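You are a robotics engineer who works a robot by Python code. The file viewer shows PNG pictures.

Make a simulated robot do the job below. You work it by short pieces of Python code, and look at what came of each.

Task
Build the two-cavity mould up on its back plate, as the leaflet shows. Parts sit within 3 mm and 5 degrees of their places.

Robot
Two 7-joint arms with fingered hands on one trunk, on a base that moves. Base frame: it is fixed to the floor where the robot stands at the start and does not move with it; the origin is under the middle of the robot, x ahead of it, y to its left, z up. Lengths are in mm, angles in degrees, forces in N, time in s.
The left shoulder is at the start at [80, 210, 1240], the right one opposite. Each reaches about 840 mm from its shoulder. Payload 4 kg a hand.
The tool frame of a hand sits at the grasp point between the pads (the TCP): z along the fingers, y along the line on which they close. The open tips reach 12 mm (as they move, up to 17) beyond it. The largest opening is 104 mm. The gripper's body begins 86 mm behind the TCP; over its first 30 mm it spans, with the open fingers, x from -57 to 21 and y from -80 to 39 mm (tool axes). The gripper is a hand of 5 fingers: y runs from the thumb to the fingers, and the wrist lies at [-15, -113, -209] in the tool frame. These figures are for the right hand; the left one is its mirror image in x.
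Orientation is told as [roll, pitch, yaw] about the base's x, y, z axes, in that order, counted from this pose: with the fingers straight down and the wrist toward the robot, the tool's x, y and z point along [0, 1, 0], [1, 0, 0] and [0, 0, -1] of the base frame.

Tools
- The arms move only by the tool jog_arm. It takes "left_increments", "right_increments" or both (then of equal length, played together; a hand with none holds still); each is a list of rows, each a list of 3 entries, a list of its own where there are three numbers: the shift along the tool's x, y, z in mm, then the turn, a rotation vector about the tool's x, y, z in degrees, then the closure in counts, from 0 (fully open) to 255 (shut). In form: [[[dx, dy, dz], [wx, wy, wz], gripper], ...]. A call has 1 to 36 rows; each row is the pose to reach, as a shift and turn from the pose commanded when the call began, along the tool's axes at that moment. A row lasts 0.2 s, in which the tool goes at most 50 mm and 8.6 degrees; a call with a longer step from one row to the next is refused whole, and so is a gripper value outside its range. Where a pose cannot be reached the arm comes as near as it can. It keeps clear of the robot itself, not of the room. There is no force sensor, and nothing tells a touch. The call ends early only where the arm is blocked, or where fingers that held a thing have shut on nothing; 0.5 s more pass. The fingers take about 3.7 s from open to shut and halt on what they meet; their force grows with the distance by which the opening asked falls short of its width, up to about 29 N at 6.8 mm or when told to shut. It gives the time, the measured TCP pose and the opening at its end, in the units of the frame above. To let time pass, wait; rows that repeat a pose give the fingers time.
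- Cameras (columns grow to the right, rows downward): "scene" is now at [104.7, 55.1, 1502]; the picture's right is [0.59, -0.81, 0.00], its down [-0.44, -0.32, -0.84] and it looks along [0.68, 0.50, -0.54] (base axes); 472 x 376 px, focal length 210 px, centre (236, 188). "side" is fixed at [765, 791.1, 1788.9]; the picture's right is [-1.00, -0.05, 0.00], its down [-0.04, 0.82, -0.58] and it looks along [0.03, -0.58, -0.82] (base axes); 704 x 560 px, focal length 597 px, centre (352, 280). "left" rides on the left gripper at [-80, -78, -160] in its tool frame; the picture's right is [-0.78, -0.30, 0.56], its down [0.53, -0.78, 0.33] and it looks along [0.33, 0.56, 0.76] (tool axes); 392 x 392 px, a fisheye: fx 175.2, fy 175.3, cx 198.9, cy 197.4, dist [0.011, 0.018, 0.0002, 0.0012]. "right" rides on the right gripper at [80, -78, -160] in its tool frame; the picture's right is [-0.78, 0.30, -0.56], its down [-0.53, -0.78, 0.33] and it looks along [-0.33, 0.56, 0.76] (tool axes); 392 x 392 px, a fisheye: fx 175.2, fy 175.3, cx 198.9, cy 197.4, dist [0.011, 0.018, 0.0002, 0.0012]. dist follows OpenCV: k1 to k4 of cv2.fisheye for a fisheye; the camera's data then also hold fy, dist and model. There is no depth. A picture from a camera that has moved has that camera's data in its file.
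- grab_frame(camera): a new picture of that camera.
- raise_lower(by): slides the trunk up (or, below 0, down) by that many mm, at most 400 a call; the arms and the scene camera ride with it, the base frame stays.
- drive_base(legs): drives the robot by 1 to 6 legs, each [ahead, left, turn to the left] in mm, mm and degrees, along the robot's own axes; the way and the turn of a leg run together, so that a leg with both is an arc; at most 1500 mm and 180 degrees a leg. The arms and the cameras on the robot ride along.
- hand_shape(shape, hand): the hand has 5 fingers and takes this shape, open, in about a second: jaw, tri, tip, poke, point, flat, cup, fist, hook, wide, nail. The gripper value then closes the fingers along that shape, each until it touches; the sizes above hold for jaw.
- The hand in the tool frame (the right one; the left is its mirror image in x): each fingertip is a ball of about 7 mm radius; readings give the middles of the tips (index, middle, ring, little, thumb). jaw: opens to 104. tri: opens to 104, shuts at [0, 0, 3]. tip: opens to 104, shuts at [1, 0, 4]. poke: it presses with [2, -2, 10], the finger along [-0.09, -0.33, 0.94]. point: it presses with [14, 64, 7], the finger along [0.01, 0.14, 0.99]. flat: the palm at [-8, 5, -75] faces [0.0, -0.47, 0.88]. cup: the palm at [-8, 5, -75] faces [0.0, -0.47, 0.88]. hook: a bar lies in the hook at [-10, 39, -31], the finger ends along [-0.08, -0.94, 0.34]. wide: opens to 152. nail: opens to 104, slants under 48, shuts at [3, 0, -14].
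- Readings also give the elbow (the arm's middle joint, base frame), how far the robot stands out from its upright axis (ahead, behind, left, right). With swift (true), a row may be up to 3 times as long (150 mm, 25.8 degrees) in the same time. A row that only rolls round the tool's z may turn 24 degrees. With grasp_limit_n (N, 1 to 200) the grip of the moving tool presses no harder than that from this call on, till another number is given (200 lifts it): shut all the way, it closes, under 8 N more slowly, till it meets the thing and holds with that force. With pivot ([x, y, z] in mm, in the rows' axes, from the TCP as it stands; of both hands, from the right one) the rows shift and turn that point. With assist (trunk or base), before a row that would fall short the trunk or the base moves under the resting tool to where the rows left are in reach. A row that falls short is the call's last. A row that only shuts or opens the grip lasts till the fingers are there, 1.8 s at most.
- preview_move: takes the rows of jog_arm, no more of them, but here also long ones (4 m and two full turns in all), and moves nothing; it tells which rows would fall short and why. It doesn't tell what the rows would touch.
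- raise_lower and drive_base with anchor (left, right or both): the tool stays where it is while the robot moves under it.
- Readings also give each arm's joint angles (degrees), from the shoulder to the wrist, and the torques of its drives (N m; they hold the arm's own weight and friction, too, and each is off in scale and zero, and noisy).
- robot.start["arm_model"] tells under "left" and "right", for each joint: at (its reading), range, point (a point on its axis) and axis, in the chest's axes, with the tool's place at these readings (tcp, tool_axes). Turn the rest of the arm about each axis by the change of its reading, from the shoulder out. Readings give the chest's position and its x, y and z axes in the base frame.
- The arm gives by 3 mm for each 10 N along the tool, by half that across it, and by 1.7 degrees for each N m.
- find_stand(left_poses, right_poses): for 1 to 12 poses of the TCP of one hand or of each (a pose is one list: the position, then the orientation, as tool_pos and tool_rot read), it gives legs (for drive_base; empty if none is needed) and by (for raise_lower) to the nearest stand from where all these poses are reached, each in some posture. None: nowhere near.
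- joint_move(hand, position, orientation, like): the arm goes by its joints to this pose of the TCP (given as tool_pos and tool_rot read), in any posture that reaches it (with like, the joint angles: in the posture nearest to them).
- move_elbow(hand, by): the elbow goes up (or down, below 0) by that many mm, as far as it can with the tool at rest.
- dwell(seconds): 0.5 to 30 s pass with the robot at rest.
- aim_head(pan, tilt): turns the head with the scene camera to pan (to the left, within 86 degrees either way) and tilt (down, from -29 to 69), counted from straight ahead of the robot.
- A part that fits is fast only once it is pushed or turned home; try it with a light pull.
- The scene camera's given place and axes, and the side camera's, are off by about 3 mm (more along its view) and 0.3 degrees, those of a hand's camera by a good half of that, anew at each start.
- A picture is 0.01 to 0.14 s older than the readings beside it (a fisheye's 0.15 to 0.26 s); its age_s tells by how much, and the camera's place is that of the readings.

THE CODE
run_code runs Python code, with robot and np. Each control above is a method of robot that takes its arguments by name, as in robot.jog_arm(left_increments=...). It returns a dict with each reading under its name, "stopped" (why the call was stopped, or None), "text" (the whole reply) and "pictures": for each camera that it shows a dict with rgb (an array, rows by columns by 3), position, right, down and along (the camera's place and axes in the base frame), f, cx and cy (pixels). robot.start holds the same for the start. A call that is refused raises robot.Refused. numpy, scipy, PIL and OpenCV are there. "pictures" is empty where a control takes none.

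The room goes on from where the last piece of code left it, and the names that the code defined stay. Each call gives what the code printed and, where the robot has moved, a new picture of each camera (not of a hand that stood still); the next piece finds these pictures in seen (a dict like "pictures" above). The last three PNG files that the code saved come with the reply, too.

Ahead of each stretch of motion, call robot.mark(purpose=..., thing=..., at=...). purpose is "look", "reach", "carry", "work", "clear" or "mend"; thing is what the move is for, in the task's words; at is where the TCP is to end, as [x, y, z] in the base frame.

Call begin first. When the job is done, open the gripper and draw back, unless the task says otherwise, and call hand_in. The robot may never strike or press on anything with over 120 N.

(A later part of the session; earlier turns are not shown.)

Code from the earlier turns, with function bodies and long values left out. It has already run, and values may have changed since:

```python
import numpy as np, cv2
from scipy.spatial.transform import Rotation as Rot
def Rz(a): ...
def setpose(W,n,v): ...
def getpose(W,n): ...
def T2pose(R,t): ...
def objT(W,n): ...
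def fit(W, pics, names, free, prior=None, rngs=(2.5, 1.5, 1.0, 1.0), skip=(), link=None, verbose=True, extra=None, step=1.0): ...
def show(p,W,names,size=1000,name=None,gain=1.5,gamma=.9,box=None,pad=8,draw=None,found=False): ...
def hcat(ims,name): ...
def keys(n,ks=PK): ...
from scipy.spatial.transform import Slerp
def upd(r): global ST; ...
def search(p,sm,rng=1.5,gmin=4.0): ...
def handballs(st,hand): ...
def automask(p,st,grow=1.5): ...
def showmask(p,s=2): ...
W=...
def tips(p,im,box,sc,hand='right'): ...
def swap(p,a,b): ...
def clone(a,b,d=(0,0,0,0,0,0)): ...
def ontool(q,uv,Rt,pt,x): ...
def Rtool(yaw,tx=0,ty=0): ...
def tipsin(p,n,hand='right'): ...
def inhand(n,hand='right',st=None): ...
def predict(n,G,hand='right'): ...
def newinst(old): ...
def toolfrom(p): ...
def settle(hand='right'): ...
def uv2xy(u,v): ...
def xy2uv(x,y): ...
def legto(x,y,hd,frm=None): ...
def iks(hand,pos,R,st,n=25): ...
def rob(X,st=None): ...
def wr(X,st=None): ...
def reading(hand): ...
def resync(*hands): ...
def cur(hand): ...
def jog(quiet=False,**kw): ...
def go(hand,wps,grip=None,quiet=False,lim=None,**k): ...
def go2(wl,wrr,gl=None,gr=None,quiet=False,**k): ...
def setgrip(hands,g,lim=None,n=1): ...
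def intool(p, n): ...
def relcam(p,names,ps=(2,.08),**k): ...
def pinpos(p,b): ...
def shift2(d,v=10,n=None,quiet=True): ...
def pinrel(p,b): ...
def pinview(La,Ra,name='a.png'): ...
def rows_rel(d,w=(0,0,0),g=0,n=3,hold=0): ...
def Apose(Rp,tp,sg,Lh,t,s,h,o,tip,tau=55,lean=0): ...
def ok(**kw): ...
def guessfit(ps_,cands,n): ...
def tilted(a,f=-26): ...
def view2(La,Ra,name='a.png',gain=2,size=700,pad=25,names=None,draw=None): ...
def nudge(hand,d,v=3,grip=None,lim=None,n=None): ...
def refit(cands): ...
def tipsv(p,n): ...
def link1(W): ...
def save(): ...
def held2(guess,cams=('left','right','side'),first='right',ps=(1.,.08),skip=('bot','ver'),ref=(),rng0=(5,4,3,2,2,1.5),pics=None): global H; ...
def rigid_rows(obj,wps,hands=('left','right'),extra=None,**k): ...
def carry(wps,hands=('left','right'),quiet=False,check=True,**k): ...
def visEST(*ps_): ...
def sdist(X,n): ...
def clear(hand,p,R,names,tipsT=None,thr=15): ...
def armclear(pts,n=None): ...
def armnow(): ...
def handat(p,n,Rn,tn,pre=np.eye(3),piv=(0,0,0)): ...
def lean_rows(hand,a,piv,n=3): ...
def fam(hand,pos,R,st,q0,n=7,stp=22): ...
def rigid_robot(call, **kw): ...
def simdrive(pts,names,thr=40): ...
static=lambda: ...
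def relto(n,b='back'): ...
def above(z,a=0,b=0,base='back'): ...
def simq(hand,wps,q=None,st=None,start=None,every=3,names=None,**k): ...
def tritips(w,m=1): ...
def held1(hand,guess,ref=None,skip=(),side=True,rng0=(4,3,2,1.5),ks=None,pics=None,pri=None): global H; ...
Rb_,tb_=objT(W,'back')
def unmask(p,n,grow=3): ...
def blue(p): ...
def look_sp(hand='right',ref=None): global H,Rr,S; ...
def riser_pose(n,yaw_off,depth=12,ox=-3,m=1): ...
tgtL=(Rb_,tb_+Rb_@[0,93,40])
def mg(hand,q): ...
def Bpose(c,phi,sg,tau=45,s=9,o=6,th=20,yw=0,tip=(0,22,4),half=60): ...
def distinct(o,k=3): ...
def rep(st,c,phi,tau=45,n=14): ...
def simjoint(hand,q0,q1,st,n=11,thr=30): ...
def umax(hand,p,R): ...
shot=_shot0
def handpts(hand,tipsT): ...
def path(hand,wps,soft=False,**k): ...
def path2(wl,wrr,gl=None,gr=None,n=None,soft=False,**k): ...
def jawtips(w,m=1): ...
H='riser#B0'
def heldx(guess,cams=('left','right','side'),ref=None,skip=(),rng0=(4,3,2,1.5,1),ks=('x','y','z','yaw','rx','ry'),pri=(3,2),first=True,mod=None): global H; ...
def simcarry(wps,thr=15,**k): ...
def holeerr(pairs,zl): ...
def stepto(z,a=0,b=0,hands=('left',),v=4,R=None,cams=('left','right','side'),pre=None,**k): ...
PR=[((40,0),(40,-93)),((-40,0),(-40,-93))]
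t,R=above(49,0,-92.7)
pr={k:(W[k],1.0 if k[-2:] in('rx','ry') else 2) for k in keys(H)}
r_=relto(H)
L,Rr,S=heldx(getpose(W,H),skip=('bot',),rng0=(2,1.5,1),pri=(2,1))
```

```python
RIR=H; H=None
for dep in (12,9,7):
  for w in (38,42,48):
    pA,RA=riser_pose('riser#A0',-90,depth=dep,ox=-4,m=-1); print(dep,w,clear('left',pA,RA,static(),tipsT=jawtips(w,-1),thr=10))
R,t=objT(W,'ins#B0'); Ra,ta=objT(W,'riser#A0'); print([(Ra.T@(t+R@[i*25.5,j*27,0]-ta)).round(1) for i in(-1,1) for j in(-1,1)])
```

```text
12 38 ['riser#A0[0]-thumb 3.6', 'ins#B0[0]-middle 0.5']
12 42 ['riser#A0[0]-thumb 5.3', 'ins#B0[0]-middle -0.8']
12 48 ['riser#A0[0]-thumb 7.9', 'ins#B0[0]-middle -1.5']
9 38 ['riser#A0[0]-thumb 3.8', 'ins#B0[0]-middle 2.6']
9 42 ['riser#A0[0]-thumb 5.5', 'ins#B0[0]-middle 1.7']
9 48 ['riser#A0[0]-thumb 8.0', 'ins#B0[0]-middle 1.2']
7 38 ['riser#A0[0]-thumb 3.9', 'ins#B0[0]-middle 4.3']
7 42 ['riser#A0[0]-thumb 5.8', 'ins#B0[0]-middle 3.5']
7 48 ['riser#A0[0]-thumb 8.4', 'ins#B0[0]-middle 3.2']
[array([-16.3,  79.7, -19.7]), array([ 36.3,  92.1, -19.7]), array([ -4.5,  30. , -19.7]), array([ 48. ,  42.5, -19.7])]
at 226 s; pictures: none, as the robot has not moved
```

```python
p0,Rc=cur('left'); pA,RA=riser_pose('riser#A0',-90,depth=11.5,ox=0,m=-1); pA=pA-RA@[0,1.2,0]
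robot.mark(purpose='clear',thing='riser',at=(p0+[0,0,70]).round(1).tolist())
go('left',[(p0+[0,0,5],Rc)],grip=158,n=4)
robot.mark(purpose='reach',thing='second riser',at=pA.round(1).tolist())
p0,Rc=cur('left')
wps=[(p0+[0,0,72],Rc),(p0*.8+pA*.2+[0,0,80],RA),(pA+[30,-10,62],RA),(pA+[0,0,32],RA)]
simq('left',wps)
go('left',wps,soft=True)
REF=['back','ej','mat','ins#A0','ins#B0','ring#0','table','cav#0']
L,Rr,S=shot('left','right','side'); relcam(L,REF+['riser#A0']); relcam(Rr,REF); visEST(L); print(cur('left')[0],pA)
fit(W,[L,Rr,S],[RIR],keys(RIR),rngs=(2,1.5,1)); print(relto(RIR))
hcat([show(p,W,[RIR,'back'],size=700,gain=2.2) for p in (Rr,S)],'a.png')
```

```text
left t 228.3 at [1003.38  240.12  866.2 ] [  0.17   1.45 -67.02] off [-0.78 -0.54 -5.19] [ 0.01  0.13 -0.03] w 39.5
   q [-21.7, 16.3, 4.6, 52.5, -145.5, 50.3, 110.0] tau [0.48, 7.99, -0.36, 7.13, 0.59, -0.09, -0.01] el [697.3, 422.9, 1167.8] 
   tips [[-6.1, 25.9, 4.6], [10.7, 25.9, 3.8], [27.1, 27.3, 1.2], [42.7, 29.2, -11.9], [0.0, -28.5, 3.3]]
0 [ -22.   15.    4.   58. -147.   54.  113.] 0.0 el [ 693.  425. 1168.] wr [ 975.  346. 1100.] leaf 183 ['riser#147[0]-thumb 4.3']
3 [ -21.    2.    5.   82. -146.   67.  114.] 0.0 el [ 629.  448. 1162.] wr [ 921.  377. 1154.] leaf 212 []
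6 [ -20.  -19.    6.   95. -142.   62.  107.] 0.0 el [ 528.  479. 1185.] wr [ 819.  419. 1137.] leaf 261 []
9 [ -19.  -32.    7.   94. -134.   52.   95.] 0.0 el [ 470.  495. 1218.] wr [ 742.  448. 1100.] leaf 311 []
left t 230.8 at [763.75 336.94 887.02] [  0.04   0.02 -71.25] off [-0.2   0.86 -3.51] [ 0.03 -0.03  0.17] w 39.1
   q [-19.7, -31.6, 6.7, 94.0, -133.6, 51.1, 94.9] tau [0.49, -0.49, -0.63, 7.19, 0.58, 0.14, 0.04] el [467.7, 500.6, 1216.0] 
   tips [[-6.1, 25.9, 4.6], [10.7, 25.9, 3.8], [27.1, 27.3, 1.2], [42.7, 29.2, -11.9], [0.0, -28.5, 3.3]]
n 1436 med|r| 0.11 [('p_left192', 1436, 0.11)]
p_left192.tx=-0.37(0.16)  p_left192.ty=1.35(0.14)  p_left192.tz=-0.44(0.09)  p_left192.wx=0.23(0.02)  p_left192.wy=-0.11(0.03)  p_left192.wz=0.04(0.03)
n 1633 med|r| 0.15 [('p_right193', 1633, 0.15)]
p_right193.tx=0.70(0.27)  p_right193.ty=-0.48(0.22)  p_right193.tz=0.99(0.15)  p_right193.wx=0.00(0.03)  p_right193.wy=-0.01(0.04)  p_right193.wz=-0.10(0.02)
[763.65 337.61 887.4 ] [763.95 336.08 858.53]
n 429 med|r| 0.10 [('p_left192', 0, None), ('p_right193', 214, 0.11), ('p_side194', 215, 0.09)]
riser#147.x=1006.42(0.14)  riser#147.y=244.79(0.11)  riser#147.z=880.33(0.14)  riser#147.yaw=25.51(0.17)  riser#147.rx=-0.44(0.49)  riser#147.ry=-0.09(0.24)
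[  0.06 -92.34  42.04  -0.1   -0.44  -0.09]
at 231 s; pictures: scene, left, side, a.png
```

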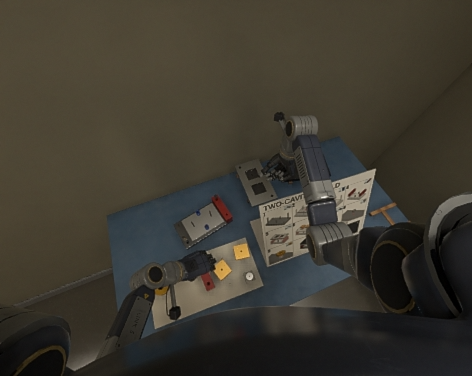

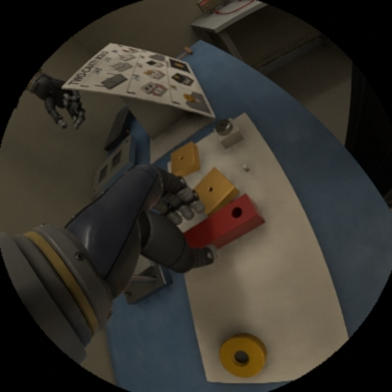

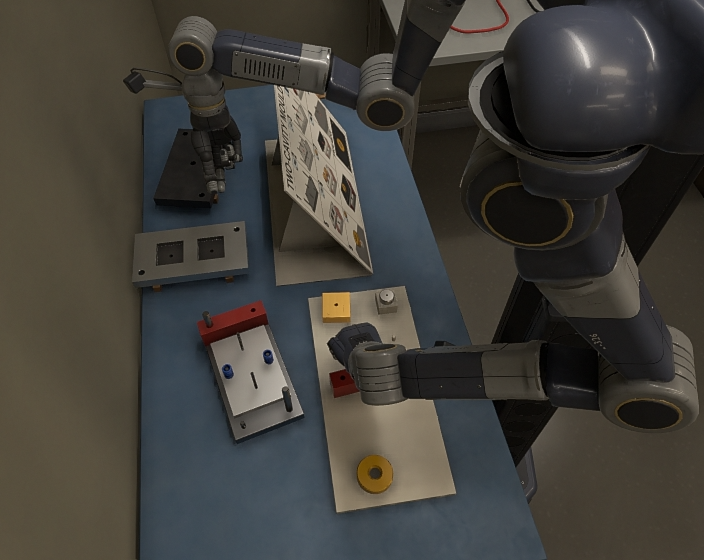

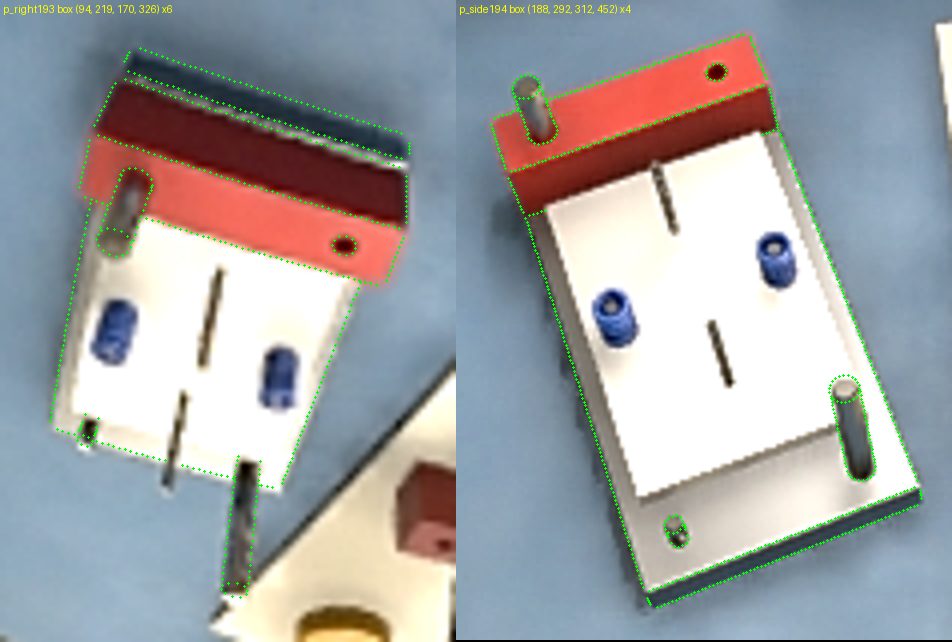

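```python
go('left',[(pA+[0,0,22],RA),(pA,RA)],v=10,blend=8,soft=True)
L,=shot('left'); relcam(L,REF+['riser#A0']); visEST(L); print(tipsv(L,'riser#A0'))
setgrip('left',255,lim=14,n=1)
H='riser#A0'; REF=['back','ej','mat','ins#A0','ins#B0','ring#0','table','cav#0',RIR]
L,Rr,S=heldx(getpose(W,H)+[0,0,0,2,0,0]); print(tipsv(L,H))
hcat([show(p,W,[H,'ins#B0'],size=600,gain=2) for p in (L,Rr,S)],'a.png')
```

```text
left t 232.2 at [763.73 335.99 858.88] [  0.03   0.15 -71.27] off [-0.22 -0.08  0.35] [0.15 0.02 0.15] w 39.1
   q [-19.9, -29.2, 6.3, 87.2, -131.4, 47.7, 91.2] tau [0.43, -1.14, -0.82, 6.77, 0.71, 0.0, -0.05] el [477.1, 495.4, 1208.6] 
   tips [[-6.1, 25.9, 4.6], [10.7, 25.9, 3.8], [27.1, 27.3, 1.2], [42.7, 29.2, -11.9], [0.0, -28.5, 3.3]]
n 1410 med|r| 0.10 [('p_left195', 1410, 0.1)]
p_left195.tx=0.39(0.13)  p_left195.ty=0.40(0.12)  p_left195.tz=0.43(0.09)  p_left195.wx=0.29(0.02)  p_left195.wy=-0.07(0.03)  p_left195.wz=0.14(0.03)
[[  6.92  25.66 -15.44]
 [ -9.88  25.65 -14.61]
 [-26.27  27.04 -11.98]
 [-41.85  28.9    1.15]
 [  0.85 -28.75 -14.25]]
left t 233.6 at [763.7  336.08 858.97] [  0.03   0.15 -71.37] off [ 0.24  1.17 -0.17] [ 0.1   0.01 -0.01] w 25.1
   q [-19.9, -29.2, 6.3, 87.2, -131.4, 47.8, 91.2] tau [0.47, -0.7, -0.73, 6.45, 0.73, 0.2, 0.05] el [477.1, 495.4, 1208.6] 
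   tips [[-6.0, 20.0, 4.0], [10.8, 19.0, 3.5], [27.9, 18.0, 0.6], [42.6, 16.8, -12.4], [-1.1, -19.9, 2.2]]
n 373 med|r| 0.08 [('p_left196', 231, 0.08), ('p_right197', 71, 0.08), ('p_side198', 71, 0.08)]
riser#148.x=764.23(0.15)  riser#148.y=334.90(0.19)  riser#148.z=870.10(0.38)  riser#148.yaw=201.47(0.21)  riser#148.rx=-0.06(0.37)  riser#148.ry=0.15(0.30)
riser#148 [764.23 334.9  870.1  201.47  -0.06   0.15] in tool [  0.8    0.16 -11.11] rel [-179.39   93.59   31.81  175.87   -0.06    0.15]
[[  7.81  19.5  -15.06]
 [ -9.02  19.36 -14.57]
 [-26.15  19.22 -11.68]
 [-40.9   18.73   1.31]
 [  0.89 -20.1  -13.36]]
at 234 s; pictures: scene, left, side, a.png
```

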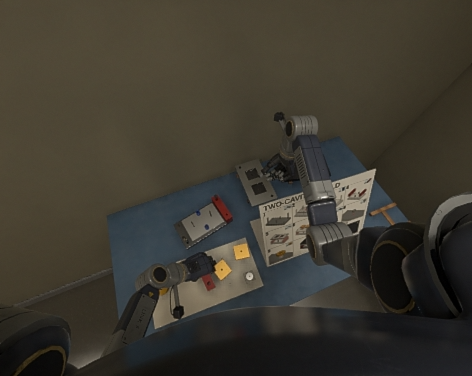

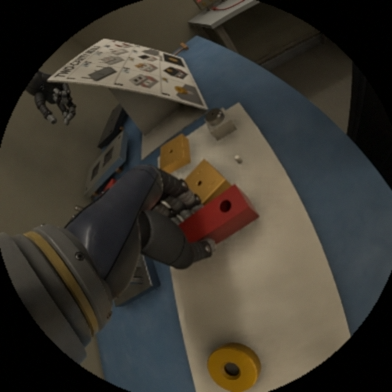

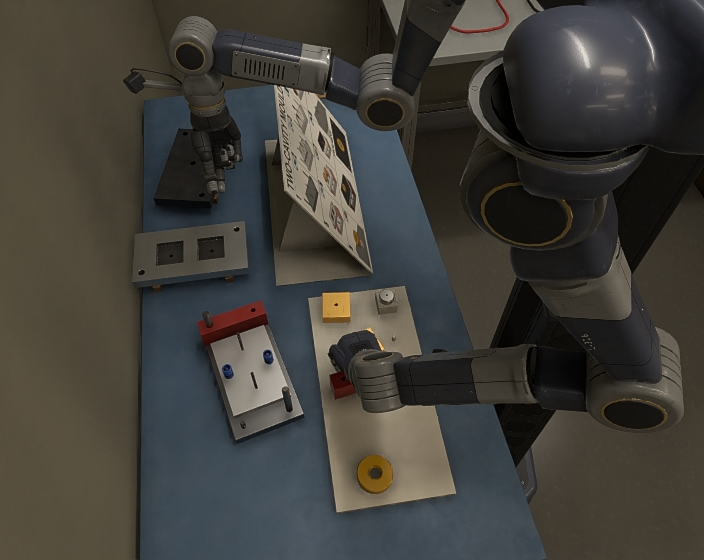

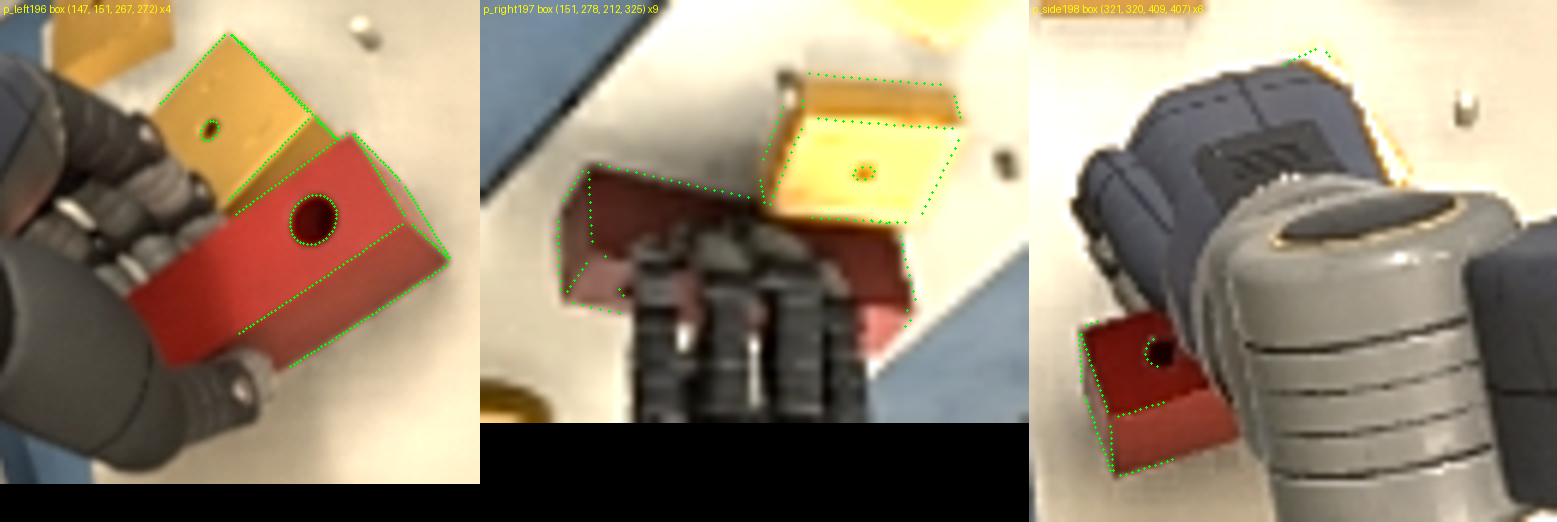

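```python
R180=Rb_@Rz(180); Ro,to=objT(W,H); tA,_=above(123,0,93.2)
robot.mark(purpose='carry',thing='second riser',at=(tgtL[1]-[0,0,10]).round(1).tolist())
wps=[(to+[0,0,60],Ro),(to*.75+tA*.25+[0,0,82],R180),(tA+[-12,-6,16],R180),(tA,R180)]
simcarry(wps,v=28)
carry(wps,hands=('left',),v=28,soft=True)
L,Rr,S=heldx(T2pose(R180,tA))
PL=[((40,0),(-40,93)),((-40,0),(40,93))]; holeerr(PL,-40)
hcat([show(p,W,[H,'back'],size=640,gain=2.2) for p in (L,Rr,S)],'a.png')
```

```text
0 [764. 335. 883.] umax 883 [('mat', 12.8)]
1 [764. 335. 909.] umax 883 []
2 [770. 338. 934.] umax 889 []
3 [785. 345. 953.] umax 906 []
4 [803. 353. 970.] umax 925 []
5 [825. 364. 975.] umax 950 []
6 [849. 375. 976.] umax 975 []
7 [872. 386. 976.] umax 1000 []
8 [896. 397. 977.] umax 1026 []
9 [918. 408. 970.] umax 1050 [('back', 13.4)]
10 [926. 412. 961.] umax 1059 [('back', 4.7)]
left t 236.4 at [925.49 412.39 949.74] [ -0.04   0.   -67.34] off [ 0.12  0.5  -0.43] [ 0.01 -0.1  -0.11] w 25.0
   q [-15.9, -2.7, 28.6, 87.9, -141.7, 81.5, 93.7] tau [-0.09, 4.74, -0.52, 8.19, 1.27, 0.0, 0.08] el [602.3, 445.4, 1164.1] 
   tips [[-4.6, 19.1, 3.6], [10.8, 19.0, 3.5], [28.4, 17.8, -0.6], [43.4, 16.1, -13.4], [-1.1, -19.9, 2.2]]
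n 351 med|r| 0.08 [('p_left199', 238, 0.08), ('p_right200', 113, 0.07), ('p_side201', 0, None)]
riser#149.x=926.76(0.16)  riser#149.y=412.60(0.20)  riser#149.z=960.73(0.31)  riser#149.yaw=-152.79(0.31)  riser#149.rx=0.50(0.42)  riser#149.ry=0.60(0.36)
riser#149 [ 926.76  412.6   960.73 -152.79    0.5     0.6 ] in tool [  0.63  -0.24 -11.8 ] rel [   0.76   93.41  122.45 -178.4     0.5     0.6 ]
hole-pin [[1.2, -1.05, 82.03], [1.16, 1.2, 82.87]]
at 236 s; pictures: scene, left, side, a.png
```

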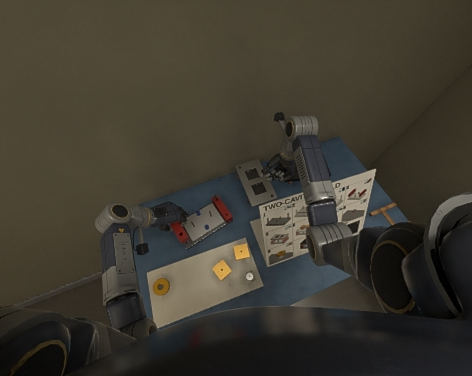

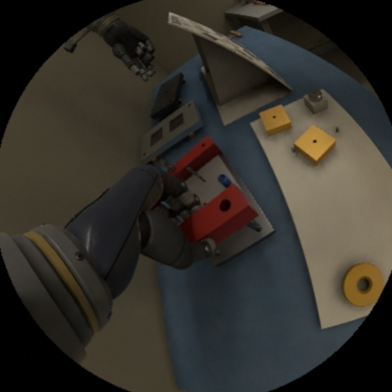

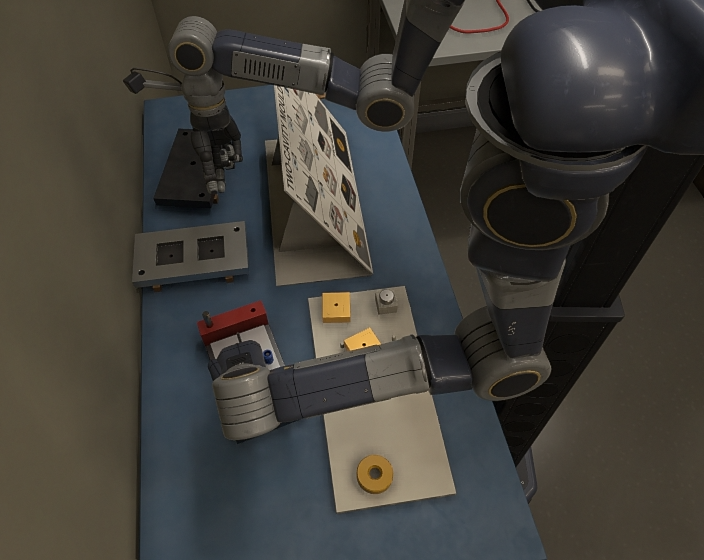

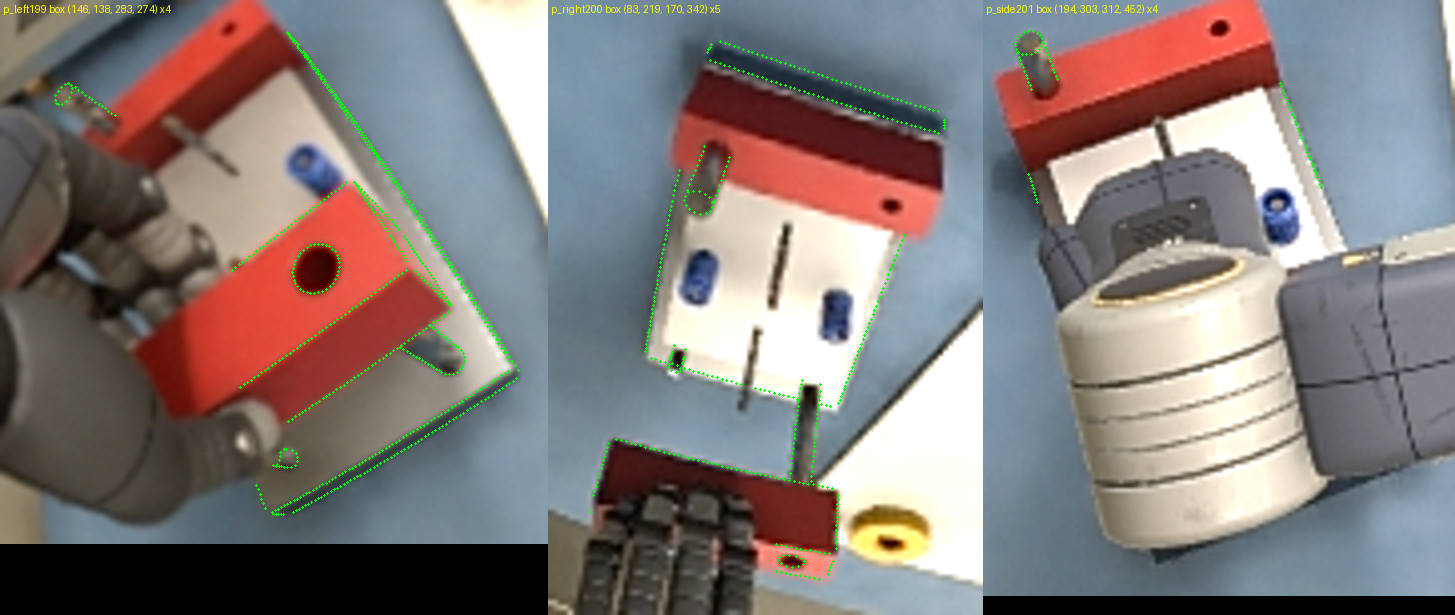

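```python
L,Rr,S=stepto(120.3,0,93.2,R=R180); e=holeerr(PL,-40)
if np.hypot(*e[0,:2])<1.2:
    L,Rr,S=stepto(111.5,0,93.2,R=R180,v=3,pre=119.3); e=holeerr(PL,-40); print(ST['left_joint torques'])
hcat([show(p,W,[H],size=600,gain=2.2) for p in (L,Rr)],'a.png')
```

```text
left t 237.3 at [924.42 412.32 947.3 ] [ -0.65   0.32 -68.89] off [-1.08  0.68  0.51] [-0.11 -0.12 -0.01] w 25.1
n 341 med|r| 0.08 [('p_left202', 234, 0.08), ('p_right203', 107, 0.07), ('p_side204', 0, None)]
riser#150.x=925.55(0.15)  riser#150.y=412.48(0.21)  riser#150.z=959.04(0.32)  riser#150.yaw=-155.57(0.32)  riser#150.rx=0.59(0.42)  riser#150.ry=-0.77(0.36)
riser#150 [ 925.55  412.48  959.04 -155.57    0.59   -0.77] in tool [  0.89  -0.71 -11.74] rel [ -0.39  93.82 120.75 178.82   0.59  -0.77]
hole-pin [[-0.92, 1.25, 81.29], [-0.95, -0.4, 80.22]]
at 237 s; pictures: scene, side, a.png
```

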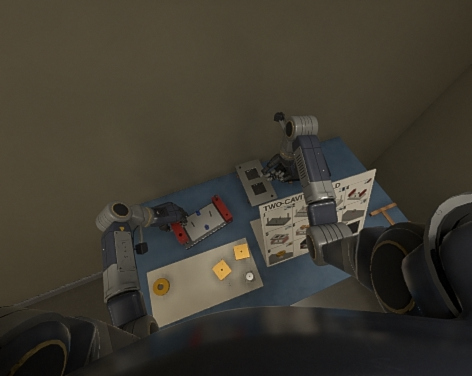

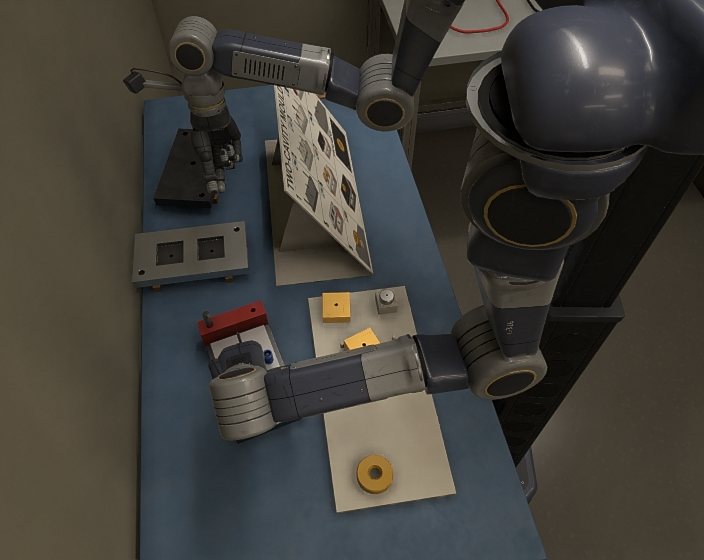

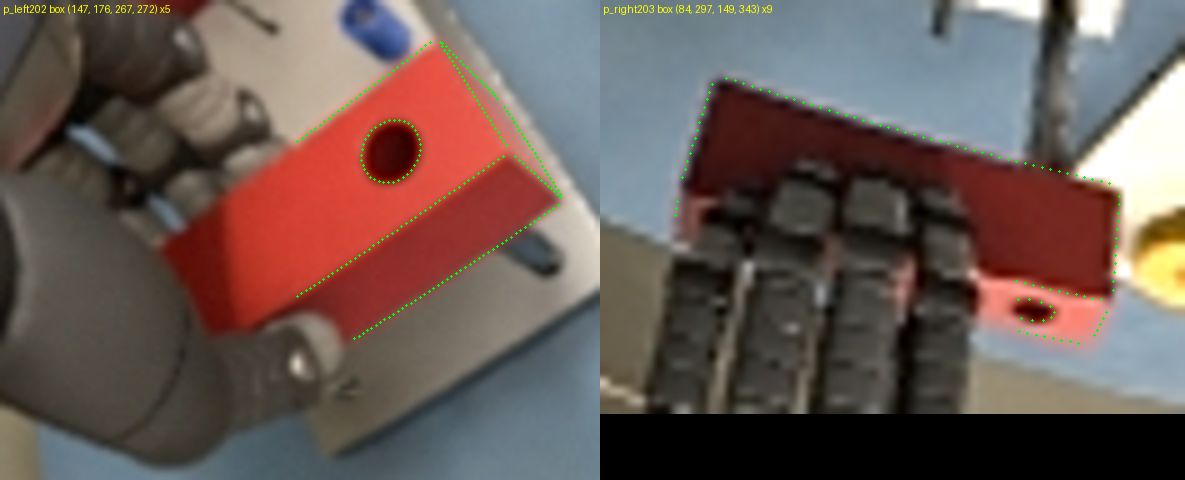

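```python
def damp(R0,z,a,b,g=.6):
    Ro,to=objT(W,H); t=above(z,a,b)[0]; Rm=Slerp([0,1],Rot.from_matrix([R0,Ro]))(g).as_matrix(); tm=t+(to-t)*g; tm[2]=to[2]; setpose(W,H,T2pose(Rm,tm))
damp(R180,120,0,93.2,.65)
L,Rr,S=stepto(112.5,0,93.2,R=R180,v=3,pre=119.3); e=holeerr(PL,-40); print(ST['left_joint torques'])
hcat([show(p,W,[H],size=600,gain=2.2) for p in (L,Rr)],'a.png')
```

```text
left t 238.4 at [925.3 411.9 939.3] [ -0.4    0.8  -68.26] off [-0.03  0.57  0.25] [-0.09  0.15 -0.15] w 24.9
n 340 med|r| 0.07 [('p_left205', 234, 0.07), ('p_right206', 106, 0.07), ('p_side207', 0, None)]
riser#151.x=926.10(0.15)  riser#151.y=412.38(0.21)  riser#151.z=951.22(0.31)  riser#151.yaw=-155.25(0.31)  riser#151.rx=0.12(0.42)  riser#151.ry=-0.57(0.34)
riser#151 [ 926.1   412.38  951.22 -155.25    0.12   -0.57] in tool [  0.82  -0.66 -11.87] rel [  0.07  93.5  112.94 179.15   0.12  -0.57]
hole-pin [[-0.32, 1.02, 73.33], [-0.34, -0.17, 72.54]]
[0.62, 5.0, -0.33, 8.18, 1.28, 0.12, -0.01]
at 238 s; pictures: scene, left, side, a.png
```

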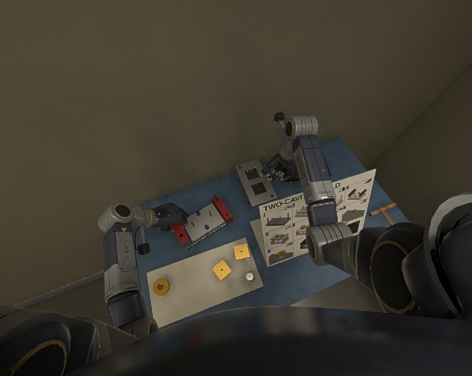

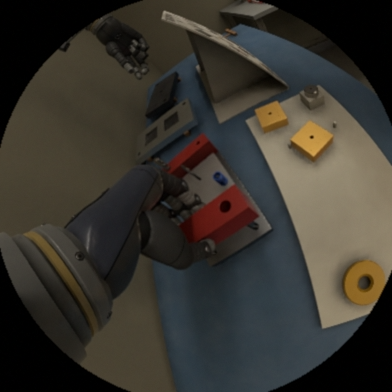

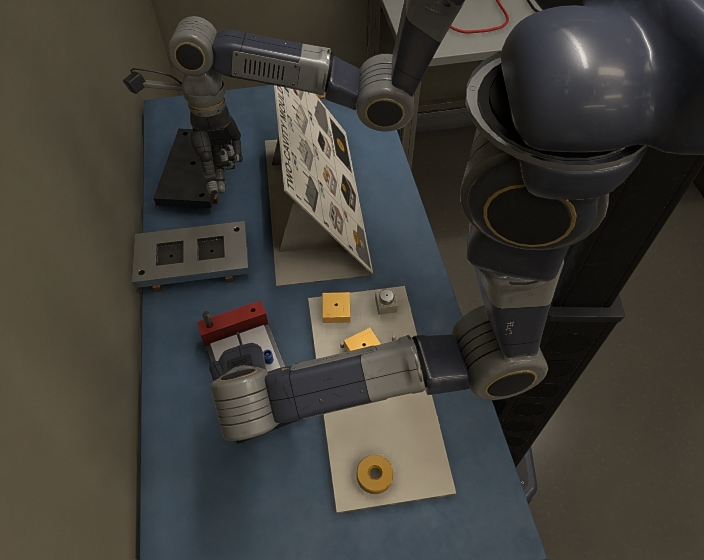

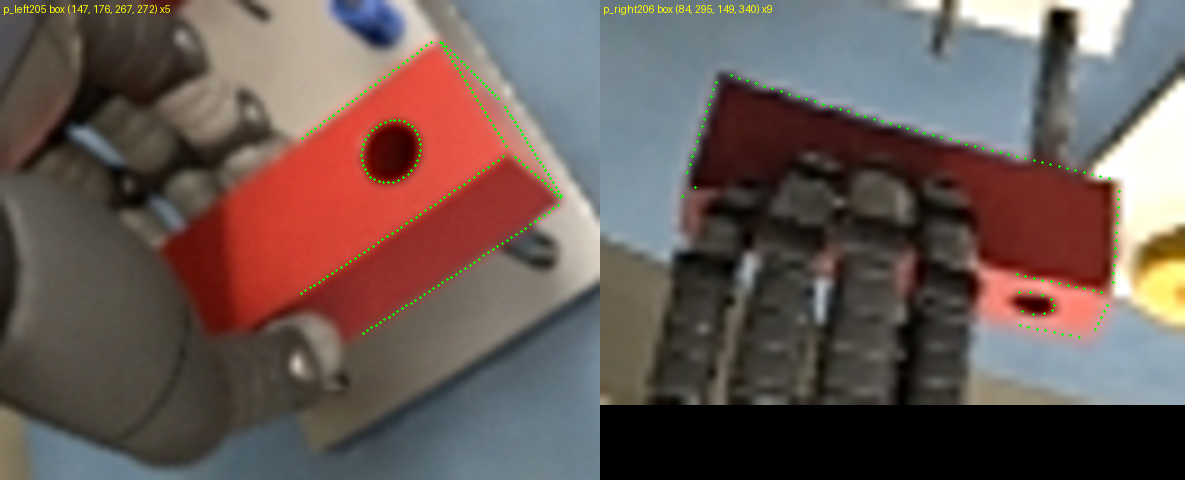

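```python
damp(R180,112,0,93.5,.7)
L,Rr,S=stepto(88,0,93.5,R=R180,v=6,pre=108); e=holeerr(PL,-40); print(ST['left_joint torques'])
r_=relto(H)
if abs(r_[2]-88)<2 and np.abs(r_[4:]).max()<1.3:
    damp(R180,88,0,93.5,.7)
    L,Rr,S=stepto(59,0,93.5,R=R180,v=8); e=holeerr(PL,-40); print(ST['left_joint torques'])
hcat([show(p,W,[H],size=600,gain=2.2,pad=16) for p in (L,Rr)],'a.png')
```

```text
left t 240.1 at [924.01 412.6  914.52] [  0.08   0.97 -67.29] off [-1.49  1.03  0.11] [0.04 0.04 0.28] w 24.9
n 318 med|r| 0.07 [('p_left208', 222, 0.07), ('p_right209', 96, 0.06), ('p_side210', 0, None)]
riser#152.x=926.05(0.17)  riser#152.y=412.33(0.22)  riser#152.z=926.06(0.35)  riser#152.yaw=-155.15(0.33)  riser#152.rx=-0.03(0.40)  riser#152.ry=-0.73(0.37)
riser#152 [ 926.05  412.33  926.06 -155.15   -0.03   -0.73] in tool [  0.99  -0.62 -11.86] rel [ -0.    93.48  87.77 179.24  -0.03  -0.73]
hole-pin [[-0.51, 1.03, 48.28], [-0.52, -0.02, 47.26]]
[0.51, 5.44, -0.26, 8.1, 1.2, 0.08, -0.01]
left t 241.5 at [925.55 412.66 885.56] [  0.4    0.76 -66.82] off [0.13 1.07 0.15] [-0.25  0.12  0.1 ] w 25.2
n 284 med|r| 0.09 [('p_left211', 199, 0.08), ('p_right212', 85, 0.11), ('p_side213', 0, None)]
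riser#153.x=926.05(0.19)  riser#153.y=412.00(0.24)  riser#153.z=897.80(0.40)  riser#153.yaw=-154.83(0.35)  riser#153.rx=0.56(0.40)  riser#153.ry=-0.93(0.42)
riser#153 [ 926.05  412.    897.8  -154.83    0.56   -0.93] in tool [  0.75  -0.65 -11.71] rel [ -0.14  93.17  59.51 179.57   0.56  -0.93]
hole-pin [[-0.79, 0.1, 20.17], [-0.8, -0.52, 18.87]]
[0.41, 5.57, -0.09, 8.24, 1.24, 0.03, 0.0]
at 242 s; pictures: scene, left, side, a.png
```

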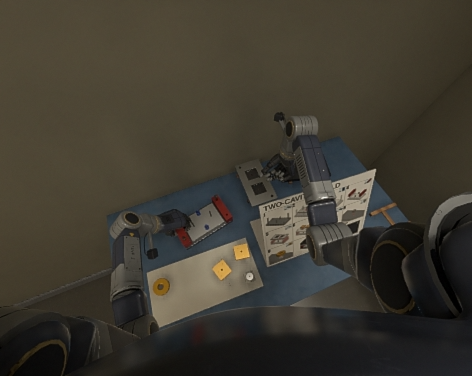

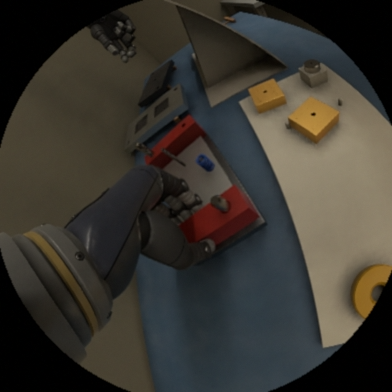

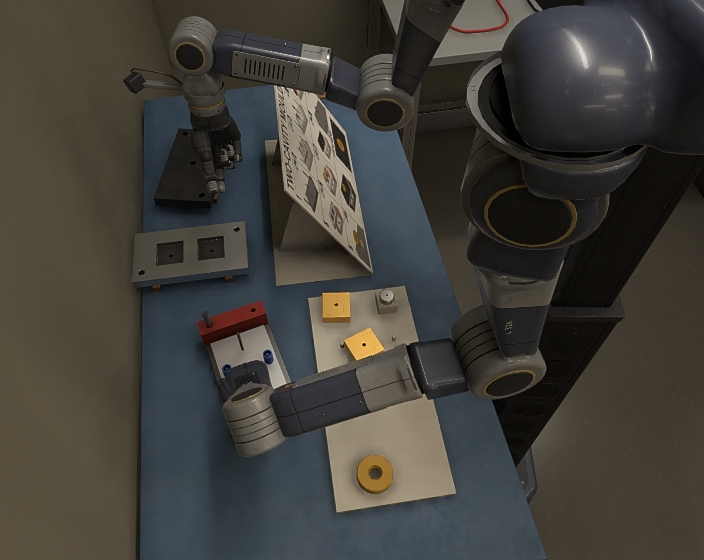

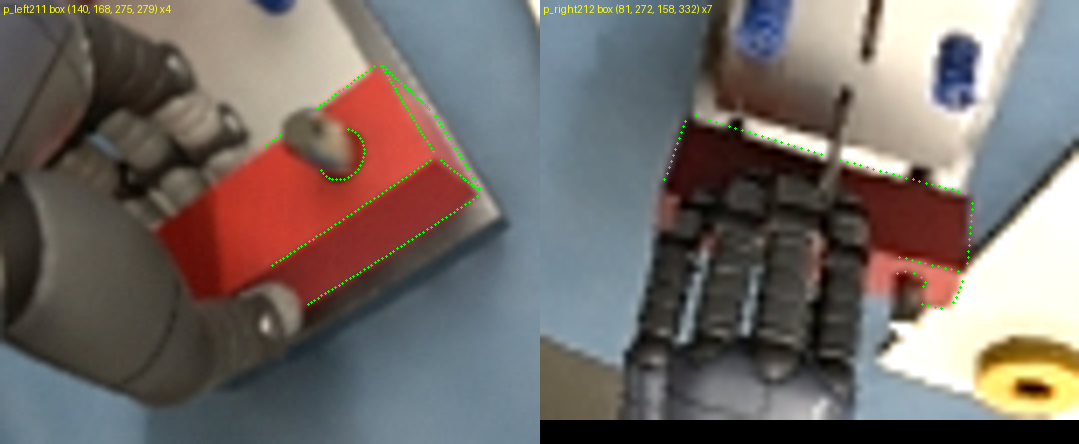

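```python
W[H+'.rx']=0; W[H+'.ry']=0
L,Rr,S=stepto(50,0,93.5,R=R180,v=4,pre=57.5,skip=('bot',),pri=(2,1)); e=holeerr(PL,-40); print(ST['left_joint torques'])
r_=relto(H)
if abs(r_[2]-50)<2.0 and np.abs(r_[4:]).max()<1.5:
    go('left',[(cur('left')[0]+[0,0,-(r_[2]-38.5)],cur('left')[1])],v=3,soft=True)
    L,Rr,S=heldx(T2pose(R180,above(42,0,93.5)[0]),skip=('bot',),rng0=(2,1.5,1),pri=(2,1)); print(ST['left_joint torques'])
hcat([show(p,W,[H],size=600,gain=2.2,pad=16) for p in (L,Rr)],'a.png')
```

```text
left t 242.6 at [924.45 412.87 876.78] [  0.34   0.7  -66.76] off [-1.19  1.28  0.21] [-0.23  0.1  -0.31] w 22.8
n 186 med|r| 0.14 [('p_left214', 141, 0.14), ('p_right215', 45, 0.12), ('p_side216', 0, None)]
riser#154.x=926.11(0.25)  riser#154.y=412.32(0.31)  riser#154.z=888.17(0.58)  riser#154.yaw=-154.16(0.40)  riser#154.rx=0.19(0.68)  riser#154.ry=-0.17(0.56)
riser#154 [ 926.11  412.32  888.17 -154.16    0.19   -0.17] in tool [  0.77  -0.34 -11.3 ] rel [   0.05   93.45   49.89 -179.77    0.19   -0.17]
hole-pin [[-0.07, 0.16, 10.01], [-0.08, 0.47, 9.77]]
[0.48, 5.14, -0.24, 7.43, 1.02, 0.02, -0.08]
left t 243.9 at [925.66 411.81 868.75] [  0.67   0.99 -66.28] off [ 0.11 -0.03  3.26] [ 0.27 -0.13  0.29] w 22.8
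   q [-15.3, -0.7, 28.1, 71.0, -141.0, 68.5, 84.6] tau [-0.04, 3.98, -0.84, 4.65, 0.39, -0.41, -0.01] el [610.1, 445.8, 1166.5] 
   tips [[-6.2, 18.9, 3.8], [10.8, 19.0, 3.5], [26.9, 17.7, 1.1], [43.0, 16.6, -12.1], [0.0, -20.8, 2.9]]
n 169 med|r| 0.12 [('p_left217', 128, 0.11), ('p_right218', 41, 0.12), ('p_side219', 0, None)]
riser#155.x=926.26(0.26)  riser#155.y=412.72(0.32)  riser#155.z=880.60(0.62)  riser#155.yaw=-153.93(0.40)  riser#155.rx=0.33(0.71)  riser#155.ry=0.12(0.58)
riser#155 [ 926.26  412.72  880.6  -153.93    0.33    0.12] in tool [  1.21  -0.92 -12.17] rel [   0.36   93.74   42.31 -179.54    0.33    0.12]
[-0.04, 3.98, -0.84, 4.65, 0.39, -0.41, -0.01]
at 244 s; pictures: scene, left, side, a.png
```

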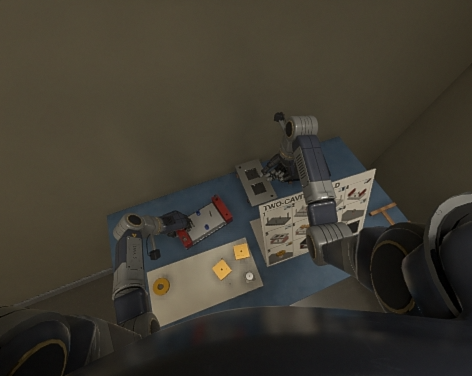

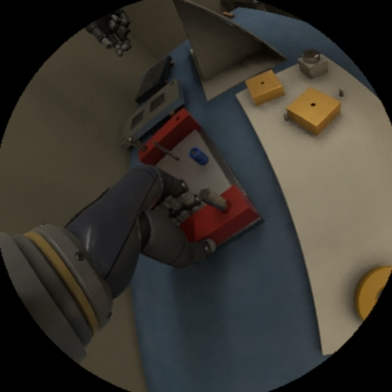

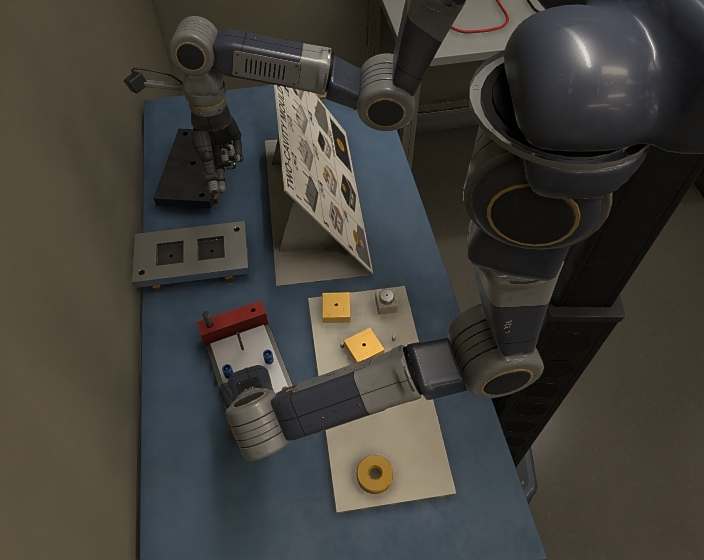

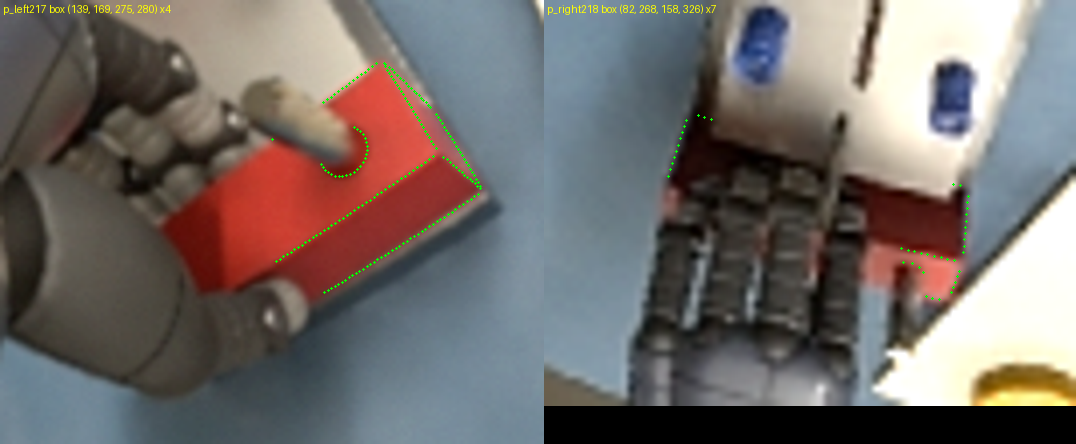

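```python
RIL=H; H=None; p0,Rc=cur('left')
robot.mark(purpose='clear',thing='second riser',at=(p0+[0,0,120]).round(1).tolist())
go('left',[(p0+[0,0,3.5]-Rc@[0,1,0],Rc)],grip=166,n=4,quiet=True); resync('left')
p0,Rc=cur('left'); go('left',[(p0+[0,0,50],Rc),(p0+[0,0,130],Rz(-12)@Rc)],quiet=True)
MCP=np.array([(14,33,-82.6),(-9,36,-84),(-30,33,-82),(-49,27,-80.)])
def handpts(hand,tipsT):
    m=1 if hand=='right' else -1; T=np.array(tipsT,float)*[m,1,1]; out=[]
    for i in range(4):
        k=MCP[i]; d=T[i]-k; Ld=np.linalg.norm(d); nrm=np.array([0,d[2],-d[1]]); nrm/=np.linalg.norm(nrm)
        Lf=(91,95,89,74)[i]; bul=max(5.5,np.sqrt(max(0,Lf**2-Ld**2))*.42)
        J=[T[i],k+d*.85+nrm*bul*.85,k+d*.52+nrm*bul,k]; r=np.array([6.3,7.3,8.5,10.5])*(1,1,.97,.9)[i]
        for j in range(3):
            for s in np.linspace(0,1,(5,6,9)[j]): out.append([*(J[j]*(1-s)+J[j+1]*s),r[j]*(1-s)+r[j+1]*s,i])
    for s in np.linspace(0,1,14): out.append([*(T[4]*(1-s)+np.array((5,-28,-87))*s-[0,6*min(1,s*5,(1-s)*2),0]),7.5+5.5*s,4])
    for s in np.linspace(0,1,5):
        for x in (-42,-25,-8,6): out.append([x*(1-.3*s)-15*.3*s,25-70*s,-90-40*s,15+8*s,5])
    out+=[[85,-87,-172,24,6],[-15,-70,-152,36,7],[-15,-113,-209,58,8]]
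    return np.array(out)*[m,1,1,1,1]
def Bpose(c,phi,sg,tau=46,s=9,o=9,dz=-28.5,lean=7,w=38,half=60):
    R=Rot.from_rotvec(Rz(phi)@[0,-lean,0],degrees=True).as_matrix()@Rtool(phi+sg*90,tau)
    return np.array(c)+Rz(phi)@[o,sg*(half-s),dz]-R@np.array([0,w/2+6.5,4.]),R
c0=objT(W,'cav#0')[1]; phi0=W['cav#0.yaw']+90; print(c0,phi0)
for (tau,s,dz,w) in ((41,-10,-5,44),(41,-9,-20,44),(42,-6,-26,44),(43,-1,-28.3,44),(46,9,-28.3,38),(48,9,-28.3,38)):
    for h,sg in (('left',1),('right',-1)):
        p,R=Bpose(c0,phi0,sg,tau,s,dz=dz,w=w); print(tau,s,dz,h,umax(h,p,R),clear(h,p,R,['cav#0','top#0','table','leaf#1'],tipsT=jawtips(w,-sg),thr=14))
print(ST['left_joint angles'])
```

```text
left t 245.7 at [926.16 413.65 868.22] [  0.33   1.18 -66.25] off [ 0.97  1.14 -3.7 ] [0.2  0.31 0.21] w 37.1
left t 247.2 at [924.31 414.28 998.64] [  0.51   0.88 -78.39] off [-1.85  0.63  0.42] [-0.26 -0.24 -0.15] w 35.9
[1119.61   80.03  856.09] 11.787571616902568
41 -10 -5 left 1202 ['cav#0[0]-middle 4.0']
41 -10 -5 right 1195 ['cav#0[0]-middle 4.0', 'top#0[0]-ring 10.8']
41 -9 -20 left 1202 ['cav#0[0]-middle 3.1']
41 -9 -20 right 1195 ['cav#0[0]-middle 3.1', 'top#0[0]-little 3.8']
42 -6 -26 left 1202 ['cav#0[0]-index 2.0']
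42 -6 -26 right 1195 ['cav#0[0]-index 2.0', 'top#0[0]-ring 3.5']
43 -1 -28.3 left 1202 ['cav#0[0]-index 1.4']
43 -1 -28.3 right 1196 ['cav#0[0]-index 1.4', 'top#0[0]-ring 5.5']
46 9 -28.3 left 1203 ['cav#0[0]-little 0.3']
46 9 -28.3 right 1196 ['cav#0[0]-little 0.3', 'top#0[0]-ring 7.8']
48 9 -28.3 left 1203 ['cav#0[0]-index 0.7']
48 9 -28.3 right 1196 ['cav#0[0]-index 0.7', 'top#0[0]-ring 5.5']
[-13.9, 2.2, 28.2, 93.6, -144.6, 96.6, 89.1]
at 247 s; pictures: scene, left, side
```

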